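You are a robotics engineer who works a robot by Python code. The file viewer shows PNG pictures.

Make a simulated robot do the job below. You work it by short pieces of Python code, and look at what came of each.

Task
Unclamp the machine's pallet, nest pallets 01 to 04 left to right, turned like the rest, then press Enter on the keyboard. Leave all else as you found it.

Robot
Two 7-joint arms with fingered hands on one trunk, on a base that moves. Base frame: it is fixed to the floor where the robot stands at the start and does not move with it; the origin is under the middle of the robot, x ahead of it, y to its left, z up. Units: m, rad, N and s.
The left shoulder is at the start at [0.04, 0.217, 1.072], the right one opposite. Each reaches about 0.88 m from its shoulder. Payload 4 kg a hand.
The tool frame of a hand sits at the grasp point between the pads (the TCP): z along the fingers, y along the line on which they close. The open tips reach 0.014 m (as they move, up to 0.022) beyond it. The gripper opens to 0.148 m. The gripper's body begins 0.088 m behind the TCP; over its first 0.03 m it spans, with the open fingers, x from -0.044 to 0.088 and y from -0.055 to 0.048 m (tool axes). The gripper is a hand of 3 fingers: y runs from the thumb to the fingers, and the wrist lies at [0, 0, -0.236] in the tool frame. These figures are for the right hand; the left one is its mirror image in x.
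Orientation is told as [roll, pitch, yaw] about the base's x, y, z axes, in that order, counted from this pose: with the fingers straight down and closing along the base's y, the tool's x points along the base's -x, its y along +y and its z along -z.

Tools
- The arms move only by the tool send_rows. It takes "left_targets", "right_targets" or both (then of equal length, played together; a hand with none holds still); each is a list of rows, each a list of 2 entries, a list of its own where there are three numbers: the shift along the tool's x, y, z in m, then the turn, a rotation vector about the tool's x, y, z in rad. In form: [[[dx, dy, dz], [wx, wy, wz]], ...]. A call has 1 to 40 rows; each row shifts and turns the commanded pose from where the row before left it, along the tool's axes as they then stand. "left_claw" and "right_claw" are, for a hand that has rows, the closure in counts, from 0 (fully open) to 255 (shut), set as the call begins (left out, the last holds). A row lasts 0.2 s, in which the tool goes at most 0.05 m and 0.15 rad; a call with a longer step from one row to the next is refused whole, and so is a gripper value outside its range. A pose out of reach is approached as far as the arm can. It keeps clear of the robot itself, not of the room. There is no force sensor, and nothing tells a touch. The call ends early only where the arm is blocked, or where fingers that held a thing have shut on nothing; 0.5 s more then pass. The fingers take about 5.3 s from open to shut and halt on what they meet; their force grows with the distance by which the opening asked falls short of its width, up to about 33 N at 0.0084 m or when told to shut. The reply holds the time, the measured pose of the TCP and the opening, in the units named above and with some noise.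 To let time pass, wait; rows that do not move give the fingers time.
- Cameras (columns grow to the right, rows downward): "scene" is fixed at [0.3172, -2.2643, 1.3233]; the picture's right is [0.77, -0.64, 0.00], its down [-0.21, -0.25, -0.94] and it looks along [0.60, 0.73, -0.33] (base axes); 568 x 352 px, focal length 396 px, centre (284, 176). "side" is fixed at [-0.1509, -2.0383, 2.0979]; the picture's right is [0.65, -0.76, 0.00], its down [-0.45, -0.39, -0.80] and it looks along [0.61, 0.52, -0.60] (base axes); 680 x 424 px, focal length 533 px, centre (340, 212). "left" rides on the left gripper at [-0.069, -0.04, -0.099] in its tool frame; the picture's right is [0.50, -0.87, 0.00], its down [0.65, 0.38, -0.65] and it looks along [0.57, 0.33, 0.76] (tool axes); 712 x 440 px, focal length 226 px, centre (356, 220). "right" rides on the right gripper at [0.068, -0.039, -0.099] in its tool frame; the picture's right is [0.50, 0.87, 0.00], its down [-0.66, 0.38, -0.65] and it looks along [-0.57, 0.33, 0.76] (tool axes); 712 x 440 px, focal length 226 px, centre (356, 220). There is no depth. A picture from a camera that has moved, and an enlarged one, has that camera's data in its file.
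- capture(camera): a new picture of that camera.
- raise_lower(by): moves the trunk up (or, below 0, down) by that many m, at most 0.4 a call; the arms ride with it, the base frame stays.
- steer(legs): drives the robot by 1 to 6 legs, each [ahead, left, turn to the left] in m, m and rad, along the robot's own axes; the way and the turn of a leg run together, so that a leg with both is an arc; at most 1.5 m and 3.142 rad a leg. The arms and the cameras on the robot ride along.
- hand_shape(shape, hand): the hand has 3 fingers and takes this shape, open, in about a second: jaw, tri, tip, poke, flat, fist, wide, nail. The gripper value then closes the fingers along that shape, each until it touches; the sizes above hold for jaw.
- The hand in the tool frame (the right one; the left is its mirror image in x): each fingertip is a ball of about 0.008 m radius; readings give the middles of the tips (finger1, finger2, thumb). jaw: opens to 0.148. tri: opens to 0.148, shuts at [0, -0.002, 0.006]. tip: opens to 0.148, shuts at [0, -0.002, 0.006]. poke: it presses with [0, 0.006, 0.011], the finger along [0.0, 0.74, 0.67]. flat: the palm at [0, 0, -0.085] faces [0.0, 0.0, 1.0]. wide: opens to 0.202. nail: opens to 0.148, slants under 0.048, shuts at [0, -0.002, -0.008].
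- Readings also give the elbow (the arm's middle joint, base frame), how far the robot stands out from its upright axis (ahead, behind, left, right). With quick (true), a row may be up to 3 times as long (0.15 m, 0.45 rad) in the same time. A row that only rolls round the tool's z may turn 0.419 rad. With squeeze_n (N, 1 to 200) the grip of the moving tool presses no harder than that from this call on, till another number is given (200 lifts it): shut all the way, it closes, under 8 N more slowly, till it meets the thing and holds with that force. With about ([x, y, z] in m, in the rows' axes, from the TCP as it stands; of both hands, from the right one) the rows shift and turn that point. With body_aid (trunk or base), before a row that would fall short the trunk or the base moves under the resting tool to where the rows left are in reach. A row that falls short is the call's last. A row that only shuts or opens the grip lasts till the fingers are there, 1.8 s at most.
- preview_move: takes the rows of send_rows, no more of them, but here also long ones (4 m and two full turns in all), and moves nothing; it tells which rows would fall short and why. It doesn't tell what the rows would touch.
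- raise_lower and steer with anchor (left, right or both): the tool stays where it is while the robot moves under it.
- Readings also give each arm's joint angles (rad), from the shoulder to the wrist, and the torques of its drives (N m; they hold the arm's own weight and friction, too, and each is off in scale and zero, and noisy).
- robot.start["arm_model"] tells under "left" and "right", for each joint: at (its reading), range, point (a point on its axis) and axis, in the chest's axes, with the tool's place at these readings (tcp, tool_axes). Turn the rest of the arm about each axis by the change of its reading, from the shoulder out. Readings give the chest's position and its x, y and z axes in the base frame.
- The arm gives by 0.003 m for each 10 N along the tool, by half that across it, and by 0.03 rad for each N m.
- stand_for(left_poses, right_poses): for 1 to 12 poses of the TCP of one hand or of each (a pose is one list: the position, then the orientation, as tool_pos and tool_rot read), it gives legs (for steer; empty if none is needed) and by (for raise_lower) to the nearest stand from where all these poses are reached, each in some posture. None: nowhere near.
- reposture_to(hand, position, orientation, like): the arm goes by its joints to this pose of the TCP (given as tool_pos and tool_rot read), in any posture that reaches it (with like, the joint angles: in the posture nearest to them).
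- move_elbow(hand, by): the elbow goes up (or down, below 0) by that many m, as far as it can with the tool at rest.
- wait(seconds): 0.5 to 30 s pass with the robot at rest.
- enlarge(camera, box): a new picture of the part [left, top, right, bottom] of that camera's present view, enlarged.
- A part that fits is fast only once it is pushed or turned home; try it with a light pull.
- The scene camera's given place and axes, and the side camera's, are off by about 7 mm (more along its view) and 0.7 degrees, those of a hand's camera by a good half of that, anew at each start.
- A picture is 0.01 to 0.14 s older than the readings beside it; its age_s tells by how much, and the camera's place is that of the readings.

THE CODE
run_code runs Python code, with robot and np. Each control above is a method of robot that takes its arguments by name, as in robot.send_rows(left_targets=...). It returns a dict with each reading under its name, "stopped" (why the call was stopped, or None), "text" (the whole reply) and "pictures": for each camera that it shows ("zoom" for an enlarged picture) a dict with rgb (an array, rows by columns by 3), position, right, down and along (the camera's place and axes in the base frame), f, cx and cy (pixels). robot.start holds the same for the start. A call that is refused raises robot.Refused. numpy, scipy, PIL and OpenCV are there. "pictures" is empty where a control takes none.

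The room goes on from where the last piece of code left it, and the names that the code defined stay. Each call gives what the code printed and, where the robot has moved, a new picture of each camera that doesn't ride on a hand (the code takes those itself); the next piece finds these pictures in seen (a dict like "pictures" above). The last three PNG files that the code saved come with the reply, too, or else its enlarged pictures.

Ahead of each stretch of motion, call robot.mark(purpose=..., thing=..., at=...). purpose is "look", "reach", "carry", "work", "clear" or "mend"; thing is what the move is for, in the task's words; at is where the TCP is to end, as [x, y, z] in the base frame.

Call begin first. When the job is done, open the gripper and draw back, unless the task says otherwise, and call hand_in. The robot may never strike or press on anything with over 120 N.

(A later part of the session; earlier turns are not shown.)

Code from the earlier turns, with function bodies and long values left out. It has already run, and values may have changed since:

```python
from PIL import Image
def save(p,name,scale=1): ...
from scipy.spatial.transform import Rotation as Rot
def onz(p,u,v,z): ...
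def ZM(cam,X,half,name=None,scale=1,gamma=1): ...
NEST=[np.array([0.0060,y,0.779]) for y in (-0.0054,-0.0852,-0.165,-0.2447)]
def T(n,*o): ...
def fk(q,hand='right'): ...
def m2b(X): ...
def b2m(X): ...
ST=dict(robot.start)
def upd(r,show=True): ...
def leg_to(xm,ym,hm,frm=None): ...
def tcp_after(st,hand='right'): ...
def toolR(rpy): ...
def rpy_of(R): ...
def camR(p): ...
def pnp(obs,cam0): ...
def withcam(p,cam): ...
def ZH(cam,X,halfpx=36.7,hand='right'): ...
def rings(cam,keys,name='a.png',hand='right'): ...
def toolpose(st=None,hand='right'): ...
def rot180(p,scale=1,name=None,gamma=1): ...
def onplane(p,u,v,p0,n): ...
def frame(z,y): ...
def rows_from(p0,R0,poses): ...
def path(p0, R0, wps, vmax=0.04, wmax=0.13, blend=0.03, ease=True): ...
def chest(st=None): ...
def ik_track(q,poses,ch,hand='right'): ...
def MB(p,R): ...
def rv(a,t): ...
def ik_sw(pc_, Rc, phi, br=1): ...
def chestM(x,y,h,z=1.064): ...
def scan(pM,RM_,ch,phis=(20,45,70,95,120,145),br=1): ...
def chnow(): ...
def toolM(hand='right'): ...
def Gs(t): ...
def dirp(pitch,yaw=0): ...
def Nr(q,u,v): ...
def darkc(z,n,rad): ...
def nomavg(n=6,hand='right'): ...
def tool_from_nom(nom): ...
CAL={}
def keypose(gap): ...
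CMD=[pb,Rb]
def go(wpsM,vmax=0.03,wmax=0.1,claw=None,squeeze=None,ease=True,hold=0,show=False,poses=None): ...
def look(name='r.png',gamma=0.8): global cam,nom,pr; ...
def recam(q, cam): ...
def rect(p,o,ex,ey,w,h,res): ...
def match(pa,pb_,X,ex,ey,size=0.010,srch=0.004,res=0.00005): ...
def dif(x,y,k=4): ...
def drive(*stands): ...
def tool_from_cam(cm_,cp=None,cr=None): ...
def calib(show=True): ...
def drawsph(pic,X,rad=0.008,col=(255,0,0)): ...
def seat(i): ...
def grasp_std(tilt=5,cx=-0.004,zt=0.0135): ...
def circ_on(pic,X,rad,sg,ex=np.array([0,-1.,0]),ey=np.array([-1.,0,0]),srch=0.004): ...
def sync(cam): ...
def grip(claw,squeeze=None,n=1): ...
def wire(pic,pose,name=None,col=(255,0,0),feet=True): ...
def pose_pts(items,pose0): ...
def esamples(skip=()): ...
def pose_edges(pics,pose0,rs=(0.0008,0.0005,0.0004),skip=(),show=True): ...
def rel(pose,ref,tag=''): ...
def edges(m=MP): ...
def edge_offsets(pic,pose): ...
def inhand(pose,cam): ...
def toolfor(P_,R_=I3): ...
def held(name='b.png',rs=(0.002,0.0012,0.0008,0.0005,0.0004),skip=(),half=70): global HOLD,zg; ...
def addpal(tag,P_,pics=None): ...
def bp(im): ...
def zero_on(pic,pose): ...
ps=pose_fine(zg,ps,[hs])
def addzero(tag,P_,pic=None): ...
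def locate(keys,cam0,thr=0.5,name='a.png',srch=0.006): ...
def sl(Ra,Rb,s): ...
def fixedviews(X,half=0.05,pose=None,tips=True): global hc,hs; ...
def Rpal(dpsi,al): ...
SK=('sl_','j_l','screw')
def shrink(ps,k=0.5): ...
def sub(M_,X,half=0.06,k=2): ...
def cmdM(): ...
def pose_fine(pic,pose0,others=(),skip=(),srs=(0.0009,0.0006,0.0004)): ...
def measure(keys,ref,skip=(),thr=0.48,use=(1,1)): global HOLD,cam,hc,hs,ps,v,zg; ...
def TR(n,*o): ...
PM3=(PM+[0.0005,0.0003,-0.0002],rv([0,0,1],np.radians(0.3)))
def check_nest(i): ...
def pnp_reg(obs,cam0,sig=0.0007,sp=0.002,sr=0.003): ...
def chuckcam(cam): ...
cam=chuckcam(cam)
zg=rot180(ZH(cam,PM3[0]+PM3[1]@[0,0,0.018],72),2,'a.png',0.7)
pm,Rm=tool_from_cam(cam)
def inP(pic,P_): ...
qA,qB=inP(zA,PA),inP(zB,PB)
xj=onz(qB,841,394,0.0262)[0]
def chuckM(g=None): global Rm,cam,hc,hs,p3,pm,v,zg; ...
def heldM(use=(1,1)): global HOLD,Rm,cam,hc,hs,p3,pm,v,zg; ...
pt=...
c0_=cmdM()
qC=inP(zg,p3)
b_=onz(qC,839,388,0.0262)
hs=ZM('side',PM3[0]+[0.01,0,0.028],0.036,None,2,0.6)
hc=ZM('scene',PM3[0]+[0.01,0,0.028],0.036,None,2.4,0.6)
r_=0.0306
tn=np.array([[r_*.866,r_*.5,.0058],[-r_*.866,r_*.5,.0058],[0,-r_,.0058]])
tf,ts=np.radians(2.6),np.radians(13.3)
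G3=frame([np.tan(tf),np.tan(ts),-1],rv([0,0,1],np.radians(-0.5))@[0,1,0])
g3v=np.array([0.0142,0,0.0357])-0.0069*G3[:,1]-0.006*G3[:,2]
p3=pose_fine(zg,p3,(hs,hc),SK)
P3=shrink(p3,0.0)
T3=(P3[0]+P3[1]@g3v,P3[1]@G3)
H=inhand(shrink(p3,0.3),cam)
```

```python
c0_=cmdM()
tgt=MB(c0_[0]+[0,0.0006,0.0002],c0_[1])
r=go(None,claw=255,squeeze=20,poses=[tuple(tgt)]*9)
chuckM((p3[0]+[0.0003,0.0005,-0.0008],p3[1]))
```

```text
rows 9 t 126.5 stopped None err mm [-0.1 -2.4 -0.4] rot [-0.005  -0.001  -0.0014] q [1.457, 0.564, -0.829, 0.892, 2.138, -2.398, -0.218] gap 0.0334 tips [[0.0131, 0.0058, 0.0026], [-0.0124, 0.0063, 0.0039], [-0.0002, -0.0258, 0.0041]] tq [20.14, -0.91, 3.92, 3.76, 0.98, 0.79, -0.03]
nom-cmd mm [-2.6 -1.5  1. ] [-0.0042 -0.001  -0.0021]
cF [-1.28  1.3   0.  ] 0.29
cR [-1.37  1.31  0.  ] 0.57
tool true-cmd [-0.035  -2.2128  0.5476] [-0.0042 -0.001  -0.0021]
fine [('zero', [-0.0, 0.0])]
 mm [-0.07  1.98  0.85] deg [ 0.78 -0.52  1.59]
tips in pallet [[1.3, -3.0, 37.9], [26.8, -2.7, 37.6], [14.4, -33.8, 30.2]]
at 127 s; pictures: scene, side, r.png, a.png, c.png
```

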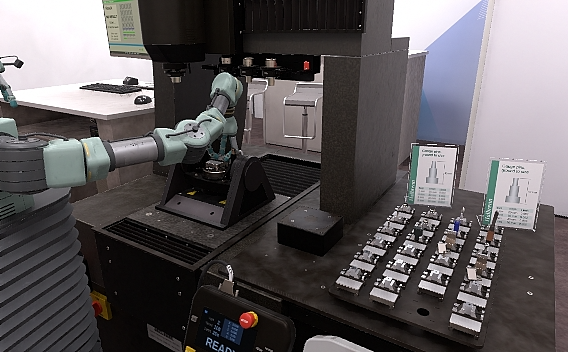

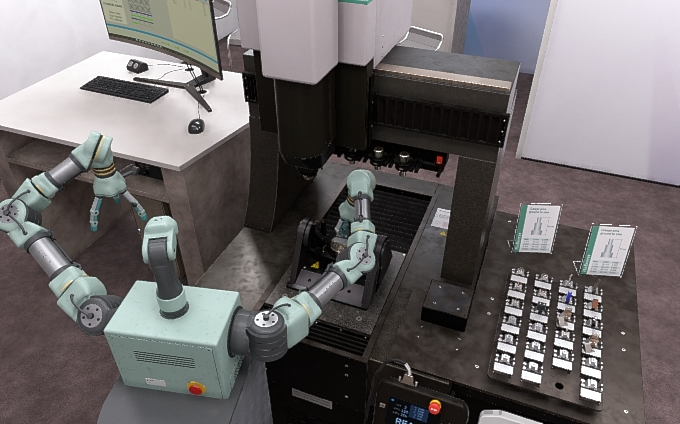

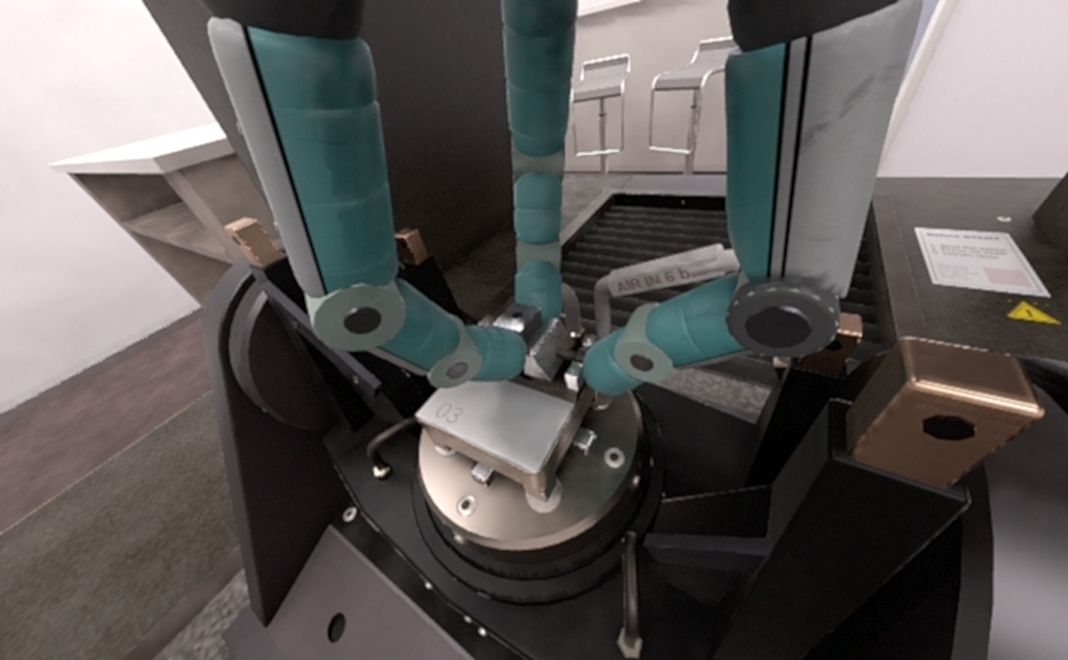

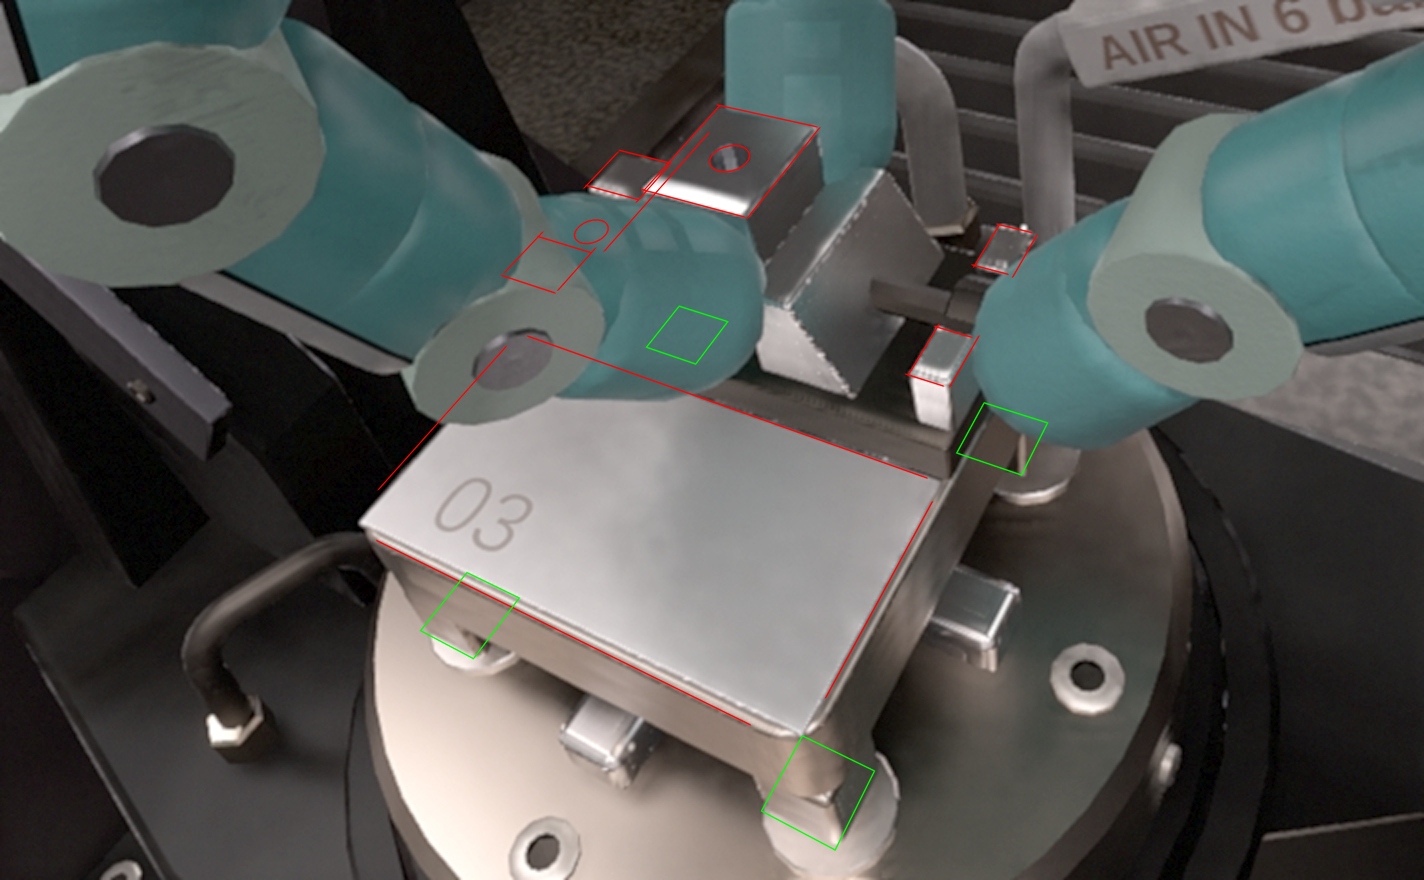

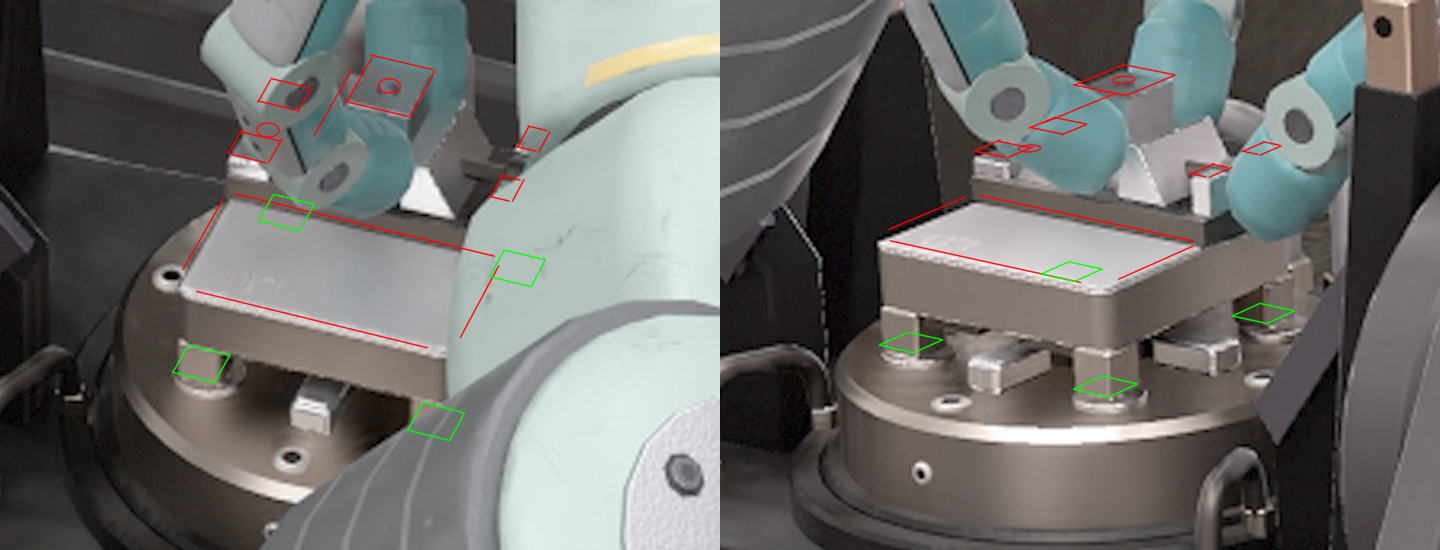

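```python
HOLD=inhand(p3,cam)
c0_=cmdM()
robot.mark(purpose='carry',thing='pallet 03',at=m2b(toolfor(seat(2))[0]).tolist())
r=go([(c0_[0]+[0.0,-0.002,0.002],c0_[1]),(c0_[0]+[0.0,-0.0032,0.007],c0_[1])],vmax=0.0025)
heldM((0,0))
```

```text
rows 6 t 127.9 stopped None err mm [-0.3 -1.2 -1.3] rot [-0.002   0.001  -0.0002] q [1.468, 0.569, -0.833, 0.892, 2.157, -2.409, -0.213] gap 0.0325 tips [[0.0131, 0.0072, 0.004], [-0.0124, 0.0063, 0.0039], [-0.0002, -0.0258, 0.0041]] tq [22.74, 1.09, 4.14, 3.97, 0.46, 0.28, 0.06]
nom-cmd mm [-1.4 -1.1 -1.1] [-0.0008  0.0002  0.0004]
cF [ 0.4  -0.24  0.  ] 0.29
cR [ 0.29 -0.01  0.  ] 0.59
tool true-cmd [-0.5278 -0.3603 -1.5069] [-0.0008  0.0002  0.0004]
fine [('zero', [-0.0, 0.0])]
 mm [0.34 1.49 5.17] deg [ 2.   -2.46  1.43]
in-hand [ 0.3321 -0.0456  0.2151] [-1.0086 -2.0246 -0.1111]
tips in pallet [[1.7, -1.4, 37.5], [27.2, -2.6, 37.4], [14.7, -33.9, 31.0]]
at 128 s; pictures: scene, side, a.png, c.png
```

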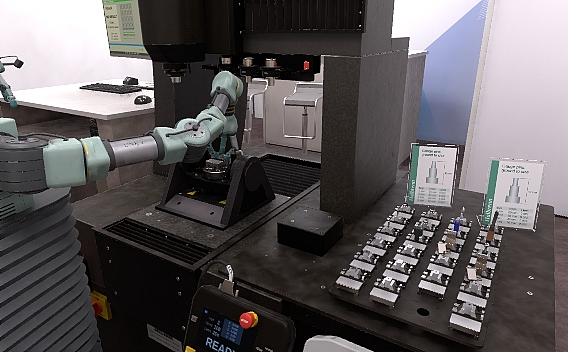

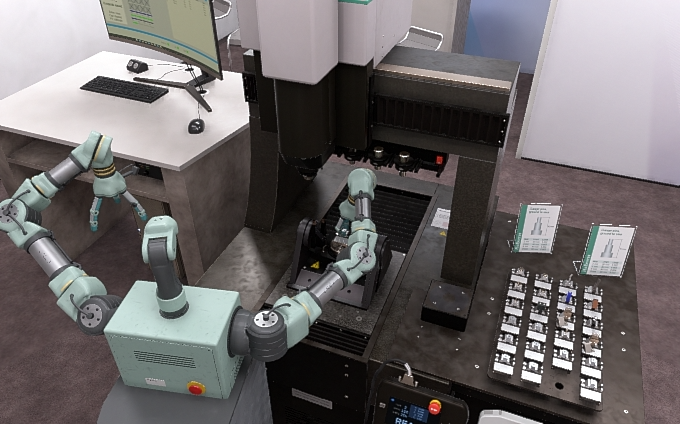

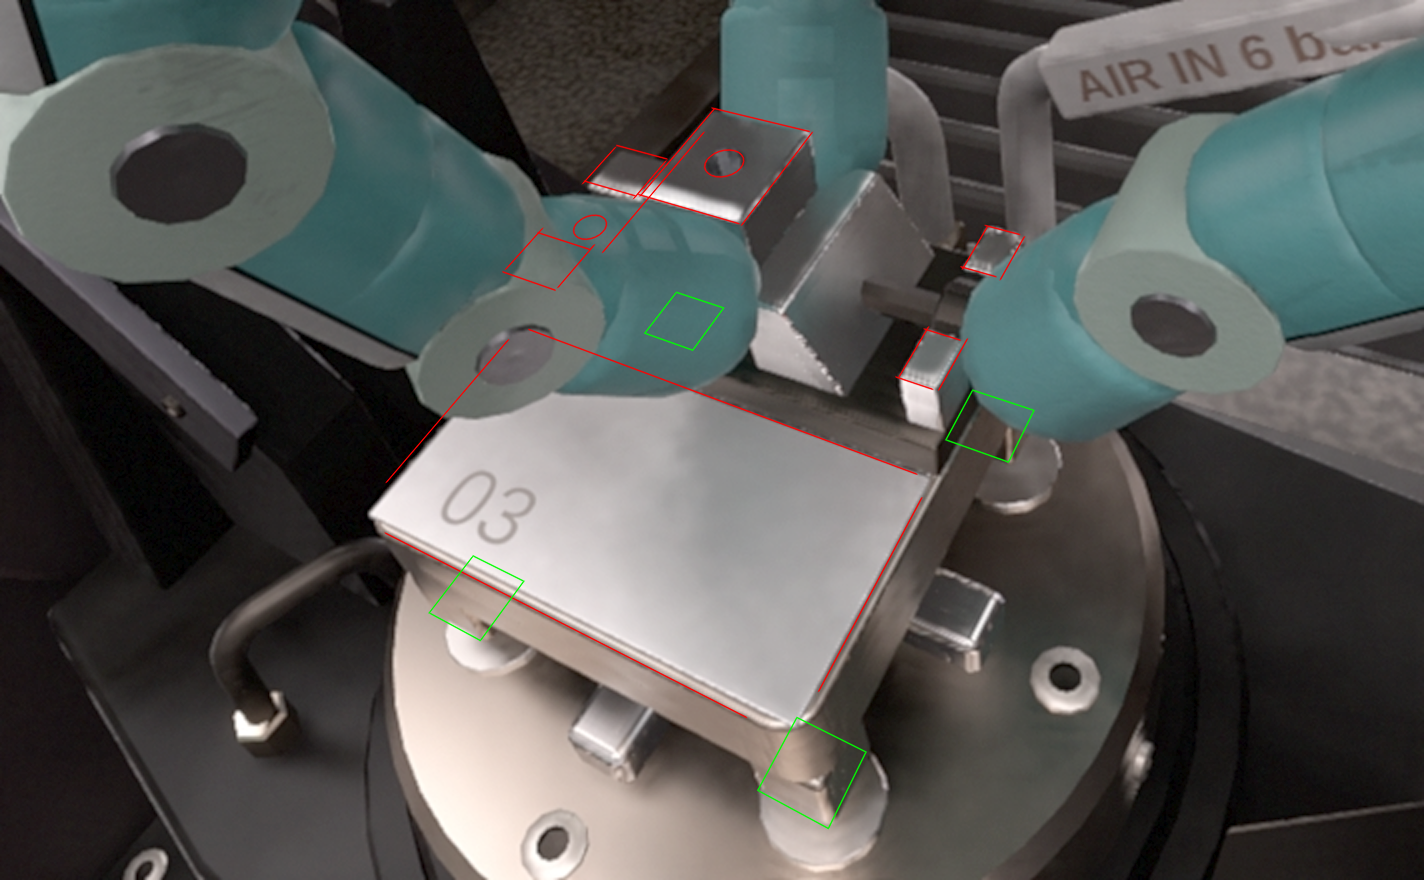

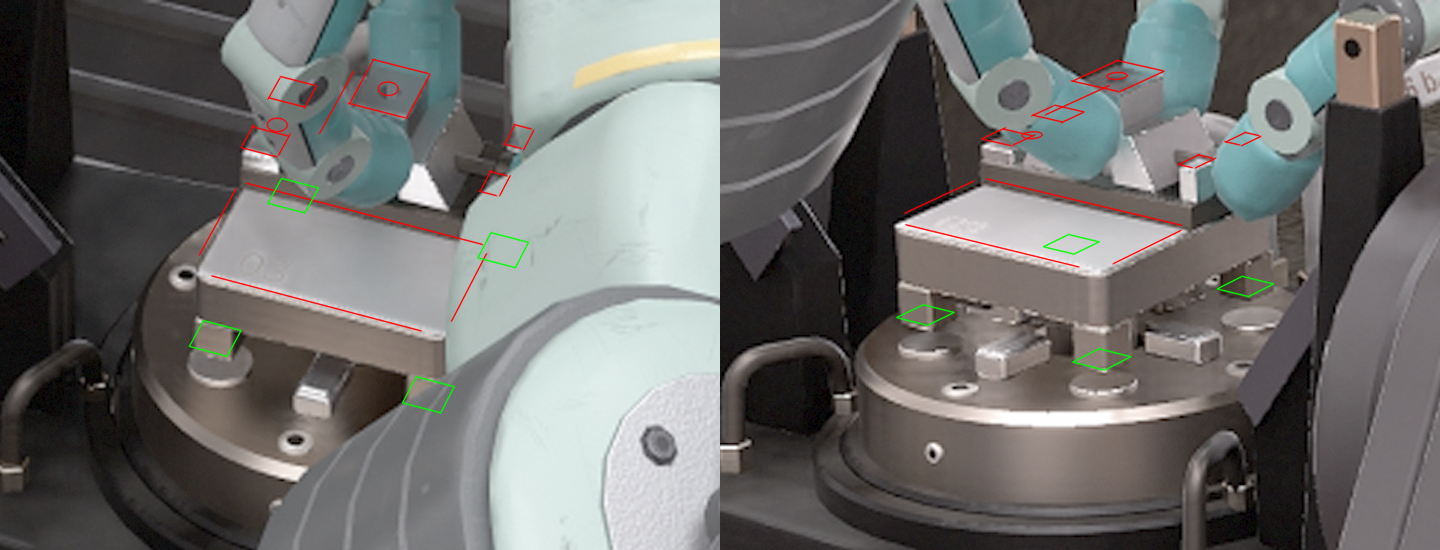

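```python
bore=PM3[0]+[0.0003,0.0002,0]
def outpose(h,pitch,roll,dx=0):
    R=Rot.from_rotvec(np.radians([roll,pitch,1.4])).as_matrix();L=max(0,0.0255-h);s_=np.array([0,0,-(0.027-L/2)])
    P_=bore+[dx,0,h]-(R@s_)*[1,1,0];return toolfor(P_,R)
prof=[(0.009,-2.9,1.8),(0.015,-4.0,1.6),(0.021,-5.2,1.4),(0.028,-6.5,1.2),(0.036,-7.4,1),(0.046,-7.8,1,-0.002)]
def clr(p,R):
    W=p-0.236*R[:,2]
    d1=np.linalg.norm(W-np.clip(W,[0.302,0.538,1.199],[0.4,0.57,1.215]))
    d2=np.hypot(np.hypot(W[0]-0.337,W[1]-0.511)-0.025,max(0,1.186-W[2]));d3=np.hypot(np.hypot(W[0]-0.337,W[1]-0.511)-0.032,max(0,1.205-W[2]))
    d4=np.linalg.norm(W-np.clip(W,[0.292,0.538,1.25],[0.4,0.7,1.4]))
    K=p+R@[0,-0.058,-0.047];dk=np.array([K[0]-0.0115-0.2495,np.hypot(max(0,K[1]-0.5155),max(0,K[2]-0.9637))-0.011])
    return (np.array([d1,d2,d3,d4])*1000-48).round(1).tolist(),(dk*1000).round(1).tolist()
print(pm,clr(pm,Rm))
for a_ in prof: w_=outpose(*a_);print(a_,w_[0],clr(*w_))
```

```text
[0.2704 0.5892 0.9278] ([10.4, 13.6, 19.3, 49.8], [8.9, -4.5])
(0.009, -2.9, 1.8) [0.2691 0.5874 0.9317] ([10.0, 14.2, 18.5, 47.0], [7.3, -6.1])
(0.015, -4.0, 1.6) [0.2678 0.5876 0.938 ] ([10.9, 17.6, 19.3, 43.6], [5.3, -2.3])
(0.021, -5.2, 1.4) [0.2662 0.5877 0.9443] ([13.6, 22.5, 21.8, 41.3], [3.0, 3.6])
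(0.028, -6.5, 1.2) [0.2644 0.5878 0.9516] ([17.7, 28.5, 25.5, 39.4], [0.5, 10.7])
(0.036, -7.4, 1) [0.2633 0.588  0.9598] ([20.6, 33.1, 28.0, 36.4], [-1.1, 19.0])
(0.046, -7.8, 1, -0.002) [0.2609 0.588  0.9698] ([23.8, 37.1, 30.4, 32.6], [-3.9, 28.9])
at 128 s; pictures: none, as the robot has not moved
```

```python
sync((cam[0]+[0,0,0.0004],cam[1]))
prof=[(0.015,-3.8,1.6),(0.028,-5.5,1.2),(0.037,-6.3,1),(0.047,-6.5,1,-0.003)]
r=go([outpose(*a_) for a_ in prof],vmax=0.005,wmax=0.03)
heldM((0,0));print(clr(pm,Rm))
hs=ZM('side',p3[0]+[0,0,-0.01],0.065,None,1.3,0.6);hc=ZM('scene',p3[0]+[0,0,-0.01],0.065,None,1.3*424/352,0.6)
Image.fromarray(np.hstack([wire(hs,p3)['rgb'][:550,80:800],wire(hc,p3)['rgb'][:550,80:800]])).save('c.png')
```

```text
rows 11 t 130.5 stopped None err mm [-0.1  0.2  0.9] rot [ 0.0023 -0.0026 -0.0025] q [1.515, 0.614, -0.841, 1.025, 2.227, -2.471, -0.086] gap 0.0327 tips [[0.0132, 0.0062, 0.0028], [-0.0124, 0.0063, 0.0039], [-0.0001, -0.0271, 0.0037]] tq [21.69, 0.09, 4.74, 2.66, 0.39, 0.24, -0.01]
nom-cmd mm [-1.3 -1.8  1.5] [ 0.0018 -0.0006 -0.0012]
cF [-1.09 -0.92  0.  ] 0.43
cR [-1.18 -0.79  0.  ] 0.59
tool true-cmd [ 1.0387 -0.3495  1.069 ] [ 0.0018 -0.0006 -0.0012]
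fine [('zero', [-0.0, -0.0])]
 mm [-4.11 -0.56 48.24] deg [ 1.47 -7.02  0.14]
in-hand [-0.2566 -0.4354 -0.3022] [-0.3048 -0.7268  1.0796]
tips in pallet [[1.4, -2.4, 38.4], [27.0, -1.8, 37.1], [15.0, -34.8, 31.1]]
([17.3, 30.5, 23.7, 26.1], [-1.6, 30.6])
at 130 s; pictures: scene, side, a.png, c.png
```

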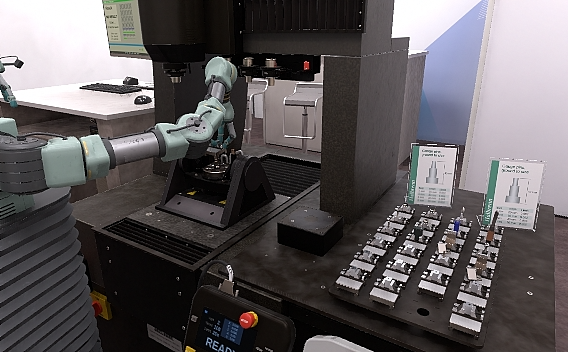

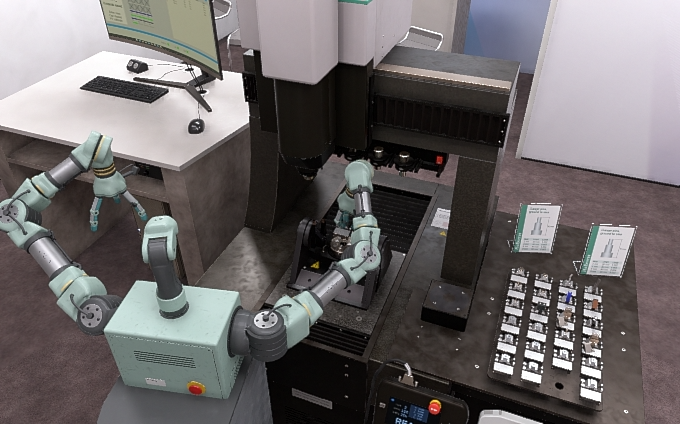

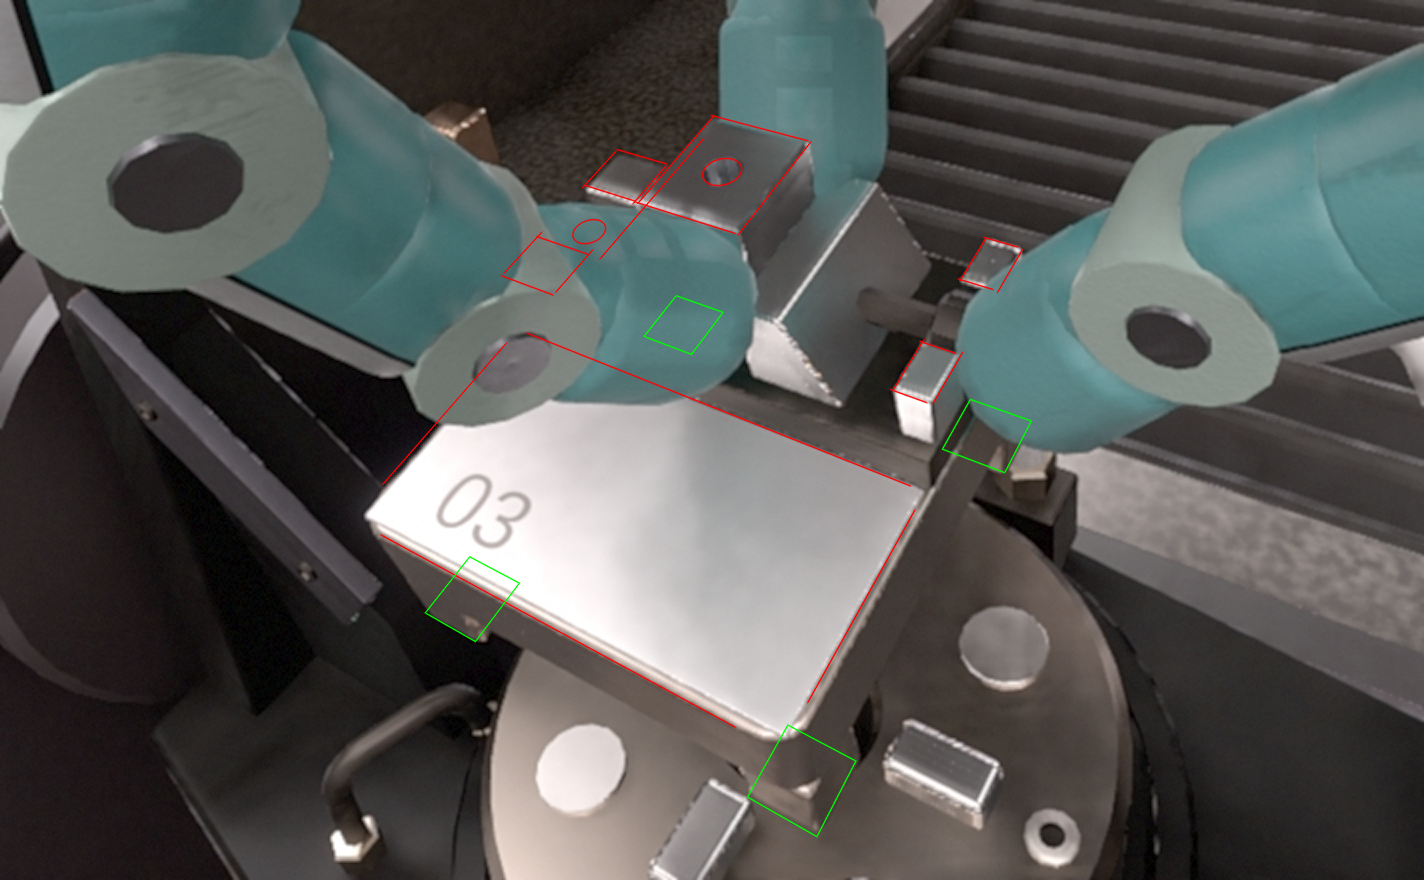

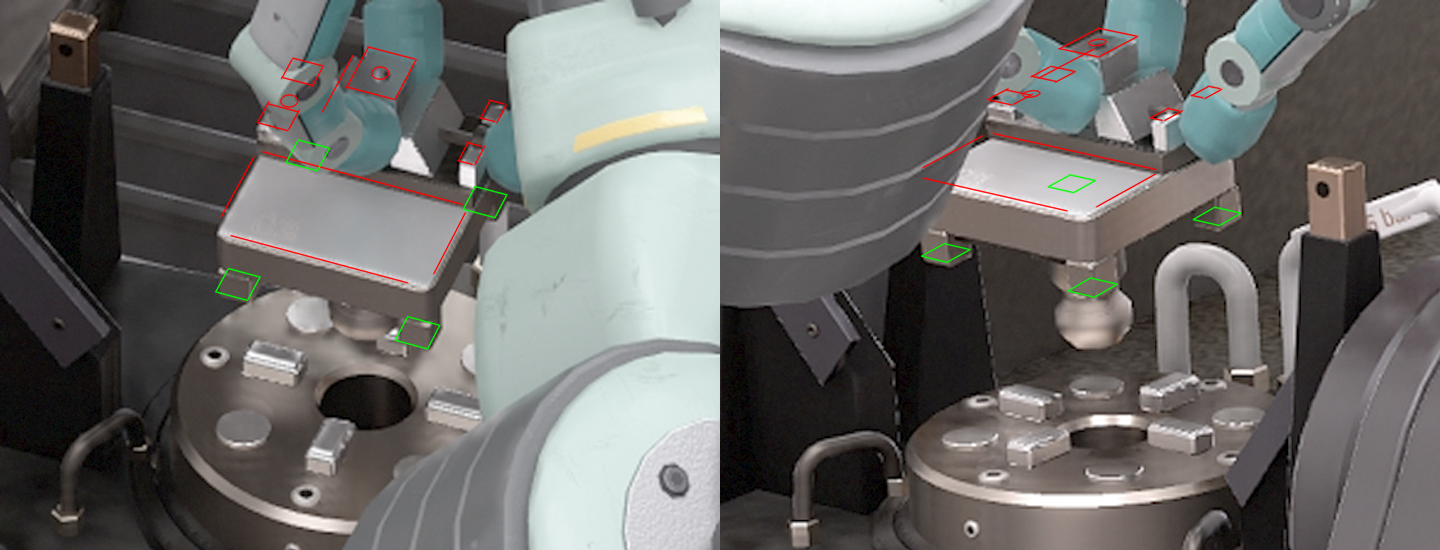

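```python
c0_=cmdM();Rl=toolfor(seat(2),rv([0,1,0],np.radians(-1.5)))[1]
wp=[(c0_[0]+[-0.05,0.001,0.003],c0_[1]),(np.array([0.11,0.595,0.968]),Rl)]
r=go(wp,vmax=0.016,wmax=0.03)
v=look(None);pm,Rm=tool_from_cam(cam)
def inhandcheck(name='a.png'):
    global HOLD,zg,v,pm,Rm,ps
    v=look(None);pm,Rm=tool_from_cam(cam)
    g=(pm+Rm@HOLD[0],Rm@HOLD[1]);zg=rot180(ZH(cam,g[0]+[0,0,0.018],76),2,None,0.7)
    ps=pose_fine(zg,g,(),SK);wire(zg,ps,name);H=inhand(ps,cam)
    d_=(H[0]+H[1]@[0.014,0,.037]-HOLD[0]-HOLD[1]@[0.014,0,.037])*1000
    print('in-hand',d_,np.degrees(Rot.from_matrix(H[1]@HOLD[1].T).as_rotvec()));HOLD=H
    return np.linalg.norm(d_)
d_=inhandcheck()
tp=np.array(ST['right_fingertips'])
if d_<1.5 and tp[2,1]<-0.024:
    r=drive((-0.55,0.58,4),(-0.555,0.17,0));print(r['stopped'],r['t'],r['right_fingertips'])
    inhandcheck();save(v,'r.png')
```

```text
rows 12 t 133.2 stopped None err mm [-1.2 -0.5  0.7] rot [ 0.0022 -0.0037 -0.0032] q [1.545, 0.92, -1.07, 1.74, 2.609, -2.374, 0.393] gap 0.0327 tips [[0.0134, 0.0074, 0.0044], [-0.0116, 0.005, 0.0031], [-0.0007, -0.0278, 0.0049]] tq [17.07, 0.81, 6.28, 0.41, 0.32, 0.26, 0.06]
nom-cmd mm [-1.7  0.8  1.9] [ 0.0013 -0.0036 -0.0033]
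nom-cmd mm [-1.7  0.8  1.9] [ 0.0013 -0.0036 -0.0033]
fine [('zero', [-0.0, 0.0])]
in-hand [ 0.1752 -0.2856 -0.5146] [-1.323  -3.4213  1.6028]
t: 135.5
left_tool_pos: [0.4135, -0.777, 1.1164]
left_tool_rot: [0.003, -0.007, 0.487]
left_finger_gap: 0.1479
left_shape: jaw
left_fingertips: [[-0.0703, 0.0406, 0.0062], [0.0715, 0.0408, 0.0055], [-0.0001, -0.0823, 0.0063]]
left_joint angles: [2.368, 0.99, -1.744, 1.728, -2.122, 2.609, -1.836]
left_joint torques: [10.76, -5.33, 6.85, -2.66, 0.0, -0.06, 0.06]
left_elbow: [0.1613, -0.7263, 1.229]
right_tool_pos: [0.7906, -1.2936, 0.9772]
right_tool_rot: [0.195, -0.022, 0.276]
right_finger_gap: 0.0
right_shape: jaw
right_fingertips: [[0.006, 0.0024, 0.0077], [-0.0071, 0.0032, 0.0071], [-0.0004, -0.0078, 0.0056]]
right_joint angles: [1.552, 0.934, -1.073, 1.747, 2.62, -2.375, 0.391]
right_joint torques: [15.07, -0.77, 5.55, -0.37, 0.17, 0.22, 0.02]
right_elbow: [0.7061, -1.5714, 1.0824]
trunk travel left (down, up): [-0.241, 0.265]
robot x, y, heading: [0.2228, -1.2662, 0.488]
stands out: [0.533, 0.276, 0.576, 0.574]
chest position: [0.2288, -1.2657, 1.0713]
chest axes: [[0.882, 0.4713, -0.0031], [-0.4713, 0.882, 0.0012], [0.0033, 0.0004, 1.0]]
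stopped in leg 1: the held thing left the tool; the commanded pose is now the measured one
base M [-0.4745  0.6963  0.794 ] tool-cmd [-2.531  -9.0752  3.8874] [ 0.0053 -0.0034 -0.0052]
stopped in leg 1: the held thing left the tool; the commanded pose is now the measured one 135.5 [[0.006, 0.0024, 0.0077], [-0.0071, 0.0032, 0.0071], [-0.0004, -0.0078, 0.0056]]
nom-cmd mm [-6.  -7.7  4.4] [ 0.0036 -0.006  -0.0054]
fine []
in-hand [-0.7143  0.3438 -0.1483] [ 0.197  -0.0241  0.436 ]
at 135 s; pictures: scene, side, a.png, r.png
```

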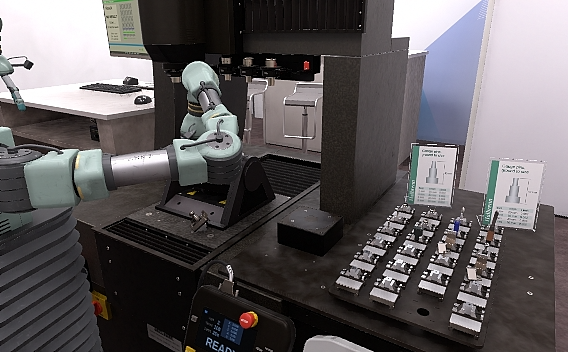

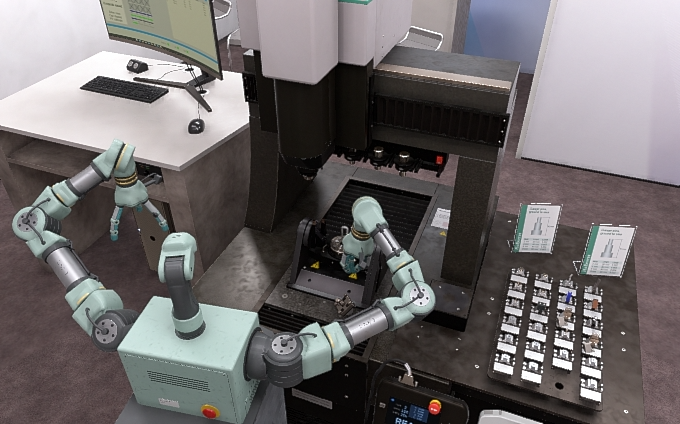

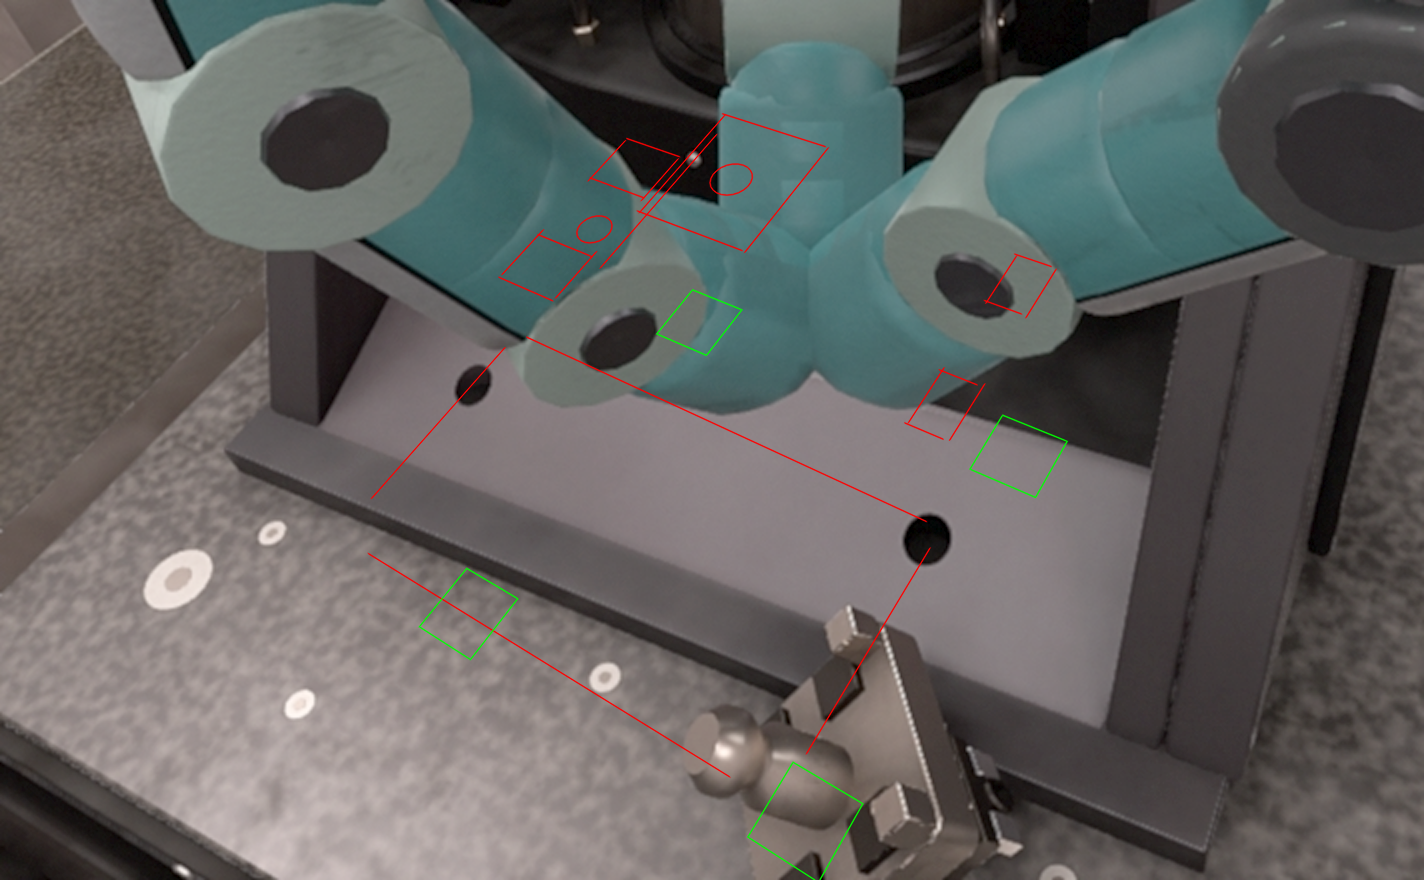

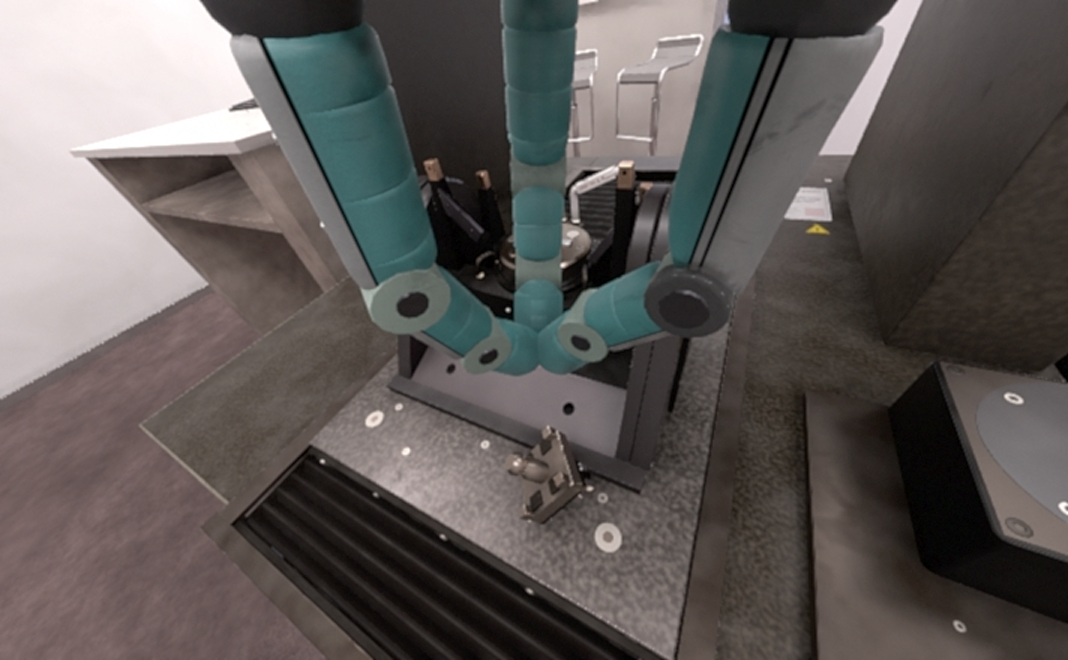

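```python
CMD[:]=toolpose()
X0=onz(v,552,490,0.77);print(X0)
hs=ZM('side',X0,0.06,'b.png',2,0.6);hc=ZM('scene',X0,0.06,'c.png',2.4,0.6)
zd=rot180(ZH(cam,X0,45),2,'a.png',0.6);cam_d=cam;v_d=v
```

```text
[0.0696 0.5156 0.77  ]
at 135 s; pictures: b.png, c.png, a.png
```

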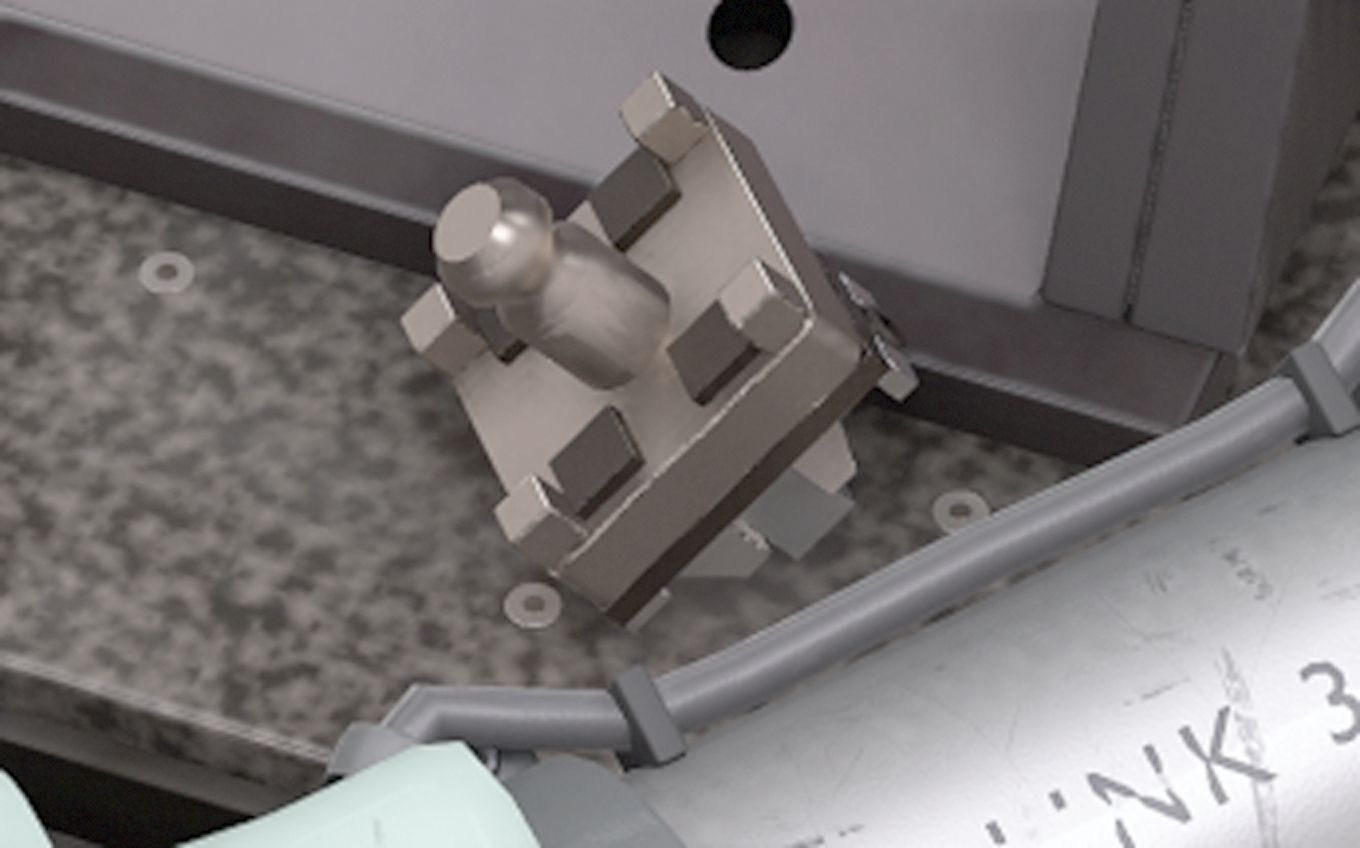

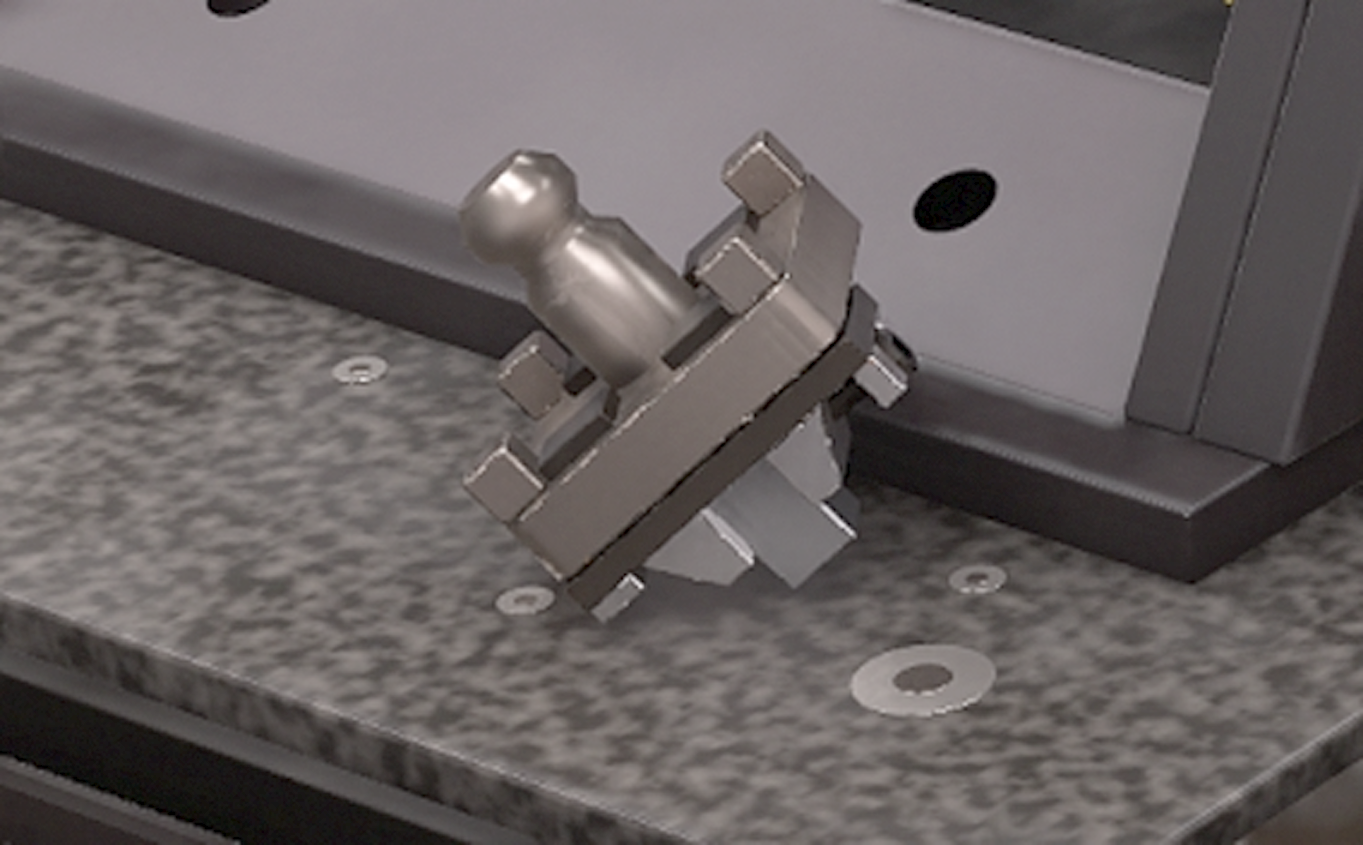

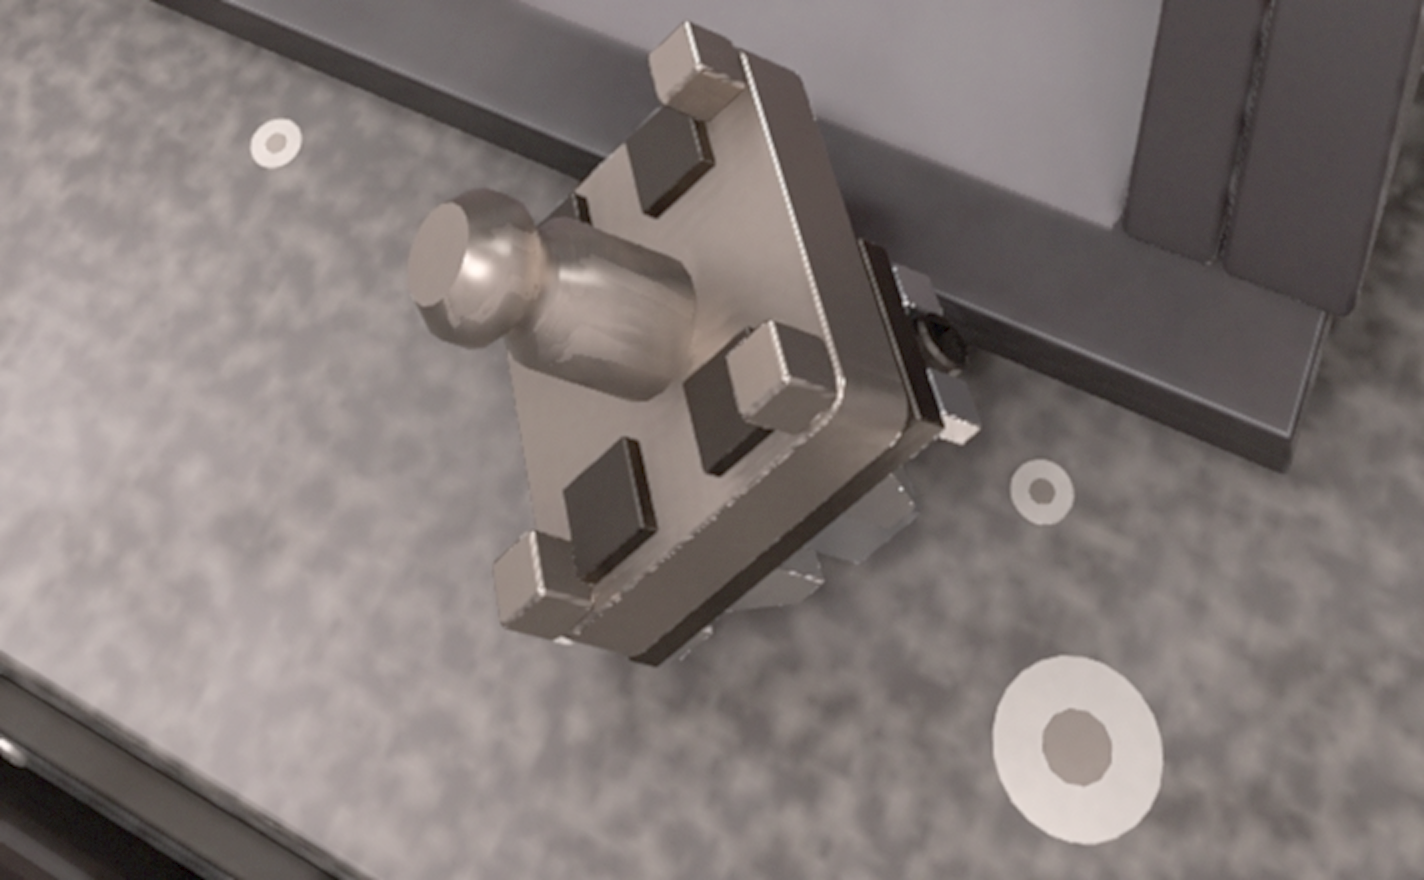

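```python
print(robot.start['arm_model']['left']);print(CAL);print(np.array(NEST))
DP={}
for nm,a_,b_ in [('tip',(467,221),(488,178)),('BRo',(777,292),(739,238)),('FRb',(675,103),(759,138)),('BLi',(550,509),(502,445)),('BLo',(514,547),(465,486)),('FLi',(457,314),(534,343)),('FLo',(418,351),(499,381)),('vBR',(880,358),(869,352)),('bBL',(796,561),(794,588)),('bBR',(854,504),(846,543)),('e1',(166,272),(359,370)),('e2',(533,605),(524,600)),('e3',(960,512),(978,578))]:
    DP[nm]=T(nm,(hs,*a_),(hc,*b_))
hs_d,hc_d=hs,hc
```

```text
{'at': [2.36003, 0.9889, -1.75144, 1.71618, -2.12633, 2.60403, -1.84377], 'range': [[-1.15192, 2.96706], [-0.40143, 2.56563], [-2.56563, 2.56563], [0.03491, 2.51327], [-2.86234, 2.86234], [-2.86234, 2.86234], [-3.00197, 3.00197]], 'point': [[0.0359, 0.1448, 0.0012], [0.0359, 0.2149, 0.0013], [0.0782, 0.3064, 0.0443], [0.198, 0.5035, 0.1586], [0.2695, 0.4677, 0.2075], [0.3907, 0.3436, 0.2825], [0.391, 0.3437, 0.2275]], 'axis': [[0.0, -1.0, -0.0015], [-0.7124, -0.0011, 0.7017], [-0.3857, -0.8348, -0.3928], [0.5955, 0.0999, -0.7971], [-0.6414, 0.6566, -0.3969], [-0.2369, 0.8328, 0.5003], [-0.0067, -0.0021, 1.0]], 'slides': [False, False, False, False, False, False, False], 'tcp': [0.3923, 0.3441, 0.0468], 'tool_axes': [[-1.0, 0.0, -0.0067], [0.0, 1.0, 0.0021], [0.0067, 0.0021, -1.0]]}
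{'cp': array([ 0.0696, -0.0365, -0.0912]), 'cr': array([[ 0.4965, -0.6586, -0.5654],
       [ 0.868 ,  0.3788,  0.321 ],
       [ 0.0027, -0.6502,  0.7598]])}
[[ 0.006  -0.0054  0.779 ]
 [ 0.006  -0.0852  0.779 ]
 [ 0.006  -0.165   0.779 ]
 [ 0.006  -0.2447  0.779 ]]
tip [0.0671 0.5468 0.8016] [0.1 0.1]
BRo [0.0695 0.5011 0.8027] [0.1 0.1]
FRb [0.103  0.5291 0.7977] [0.1 0.1]
BLi [0.0443 0.5251 0.7748] [0.2 0.2]
BLo [0.0406 0.5292 0.769 ] [0.1 0.1]
FLi [0.0788 0.5532 0.7688] [0. 0.]
FLo [0.0756 0.5579 0.7627] [0.1 0.1]
vBR [0.081  0.4894 0.7829] [0.4 0.4]
bBL [0.0712 0.4981 0.7475] [0.3 0.3]
bBR [0.0774 0.4923 0.7542] [0.6 0.6]
e1 [0.0913 0.6042 0.7456] [0. 0.]
e2 [0.0507 0.5304 0.7461] [0.1 0.1]
e3 [0.0898 0.48   0.7458] [0.2 0.2]
at 135 s; pictures: none, as the robot has not moved
```

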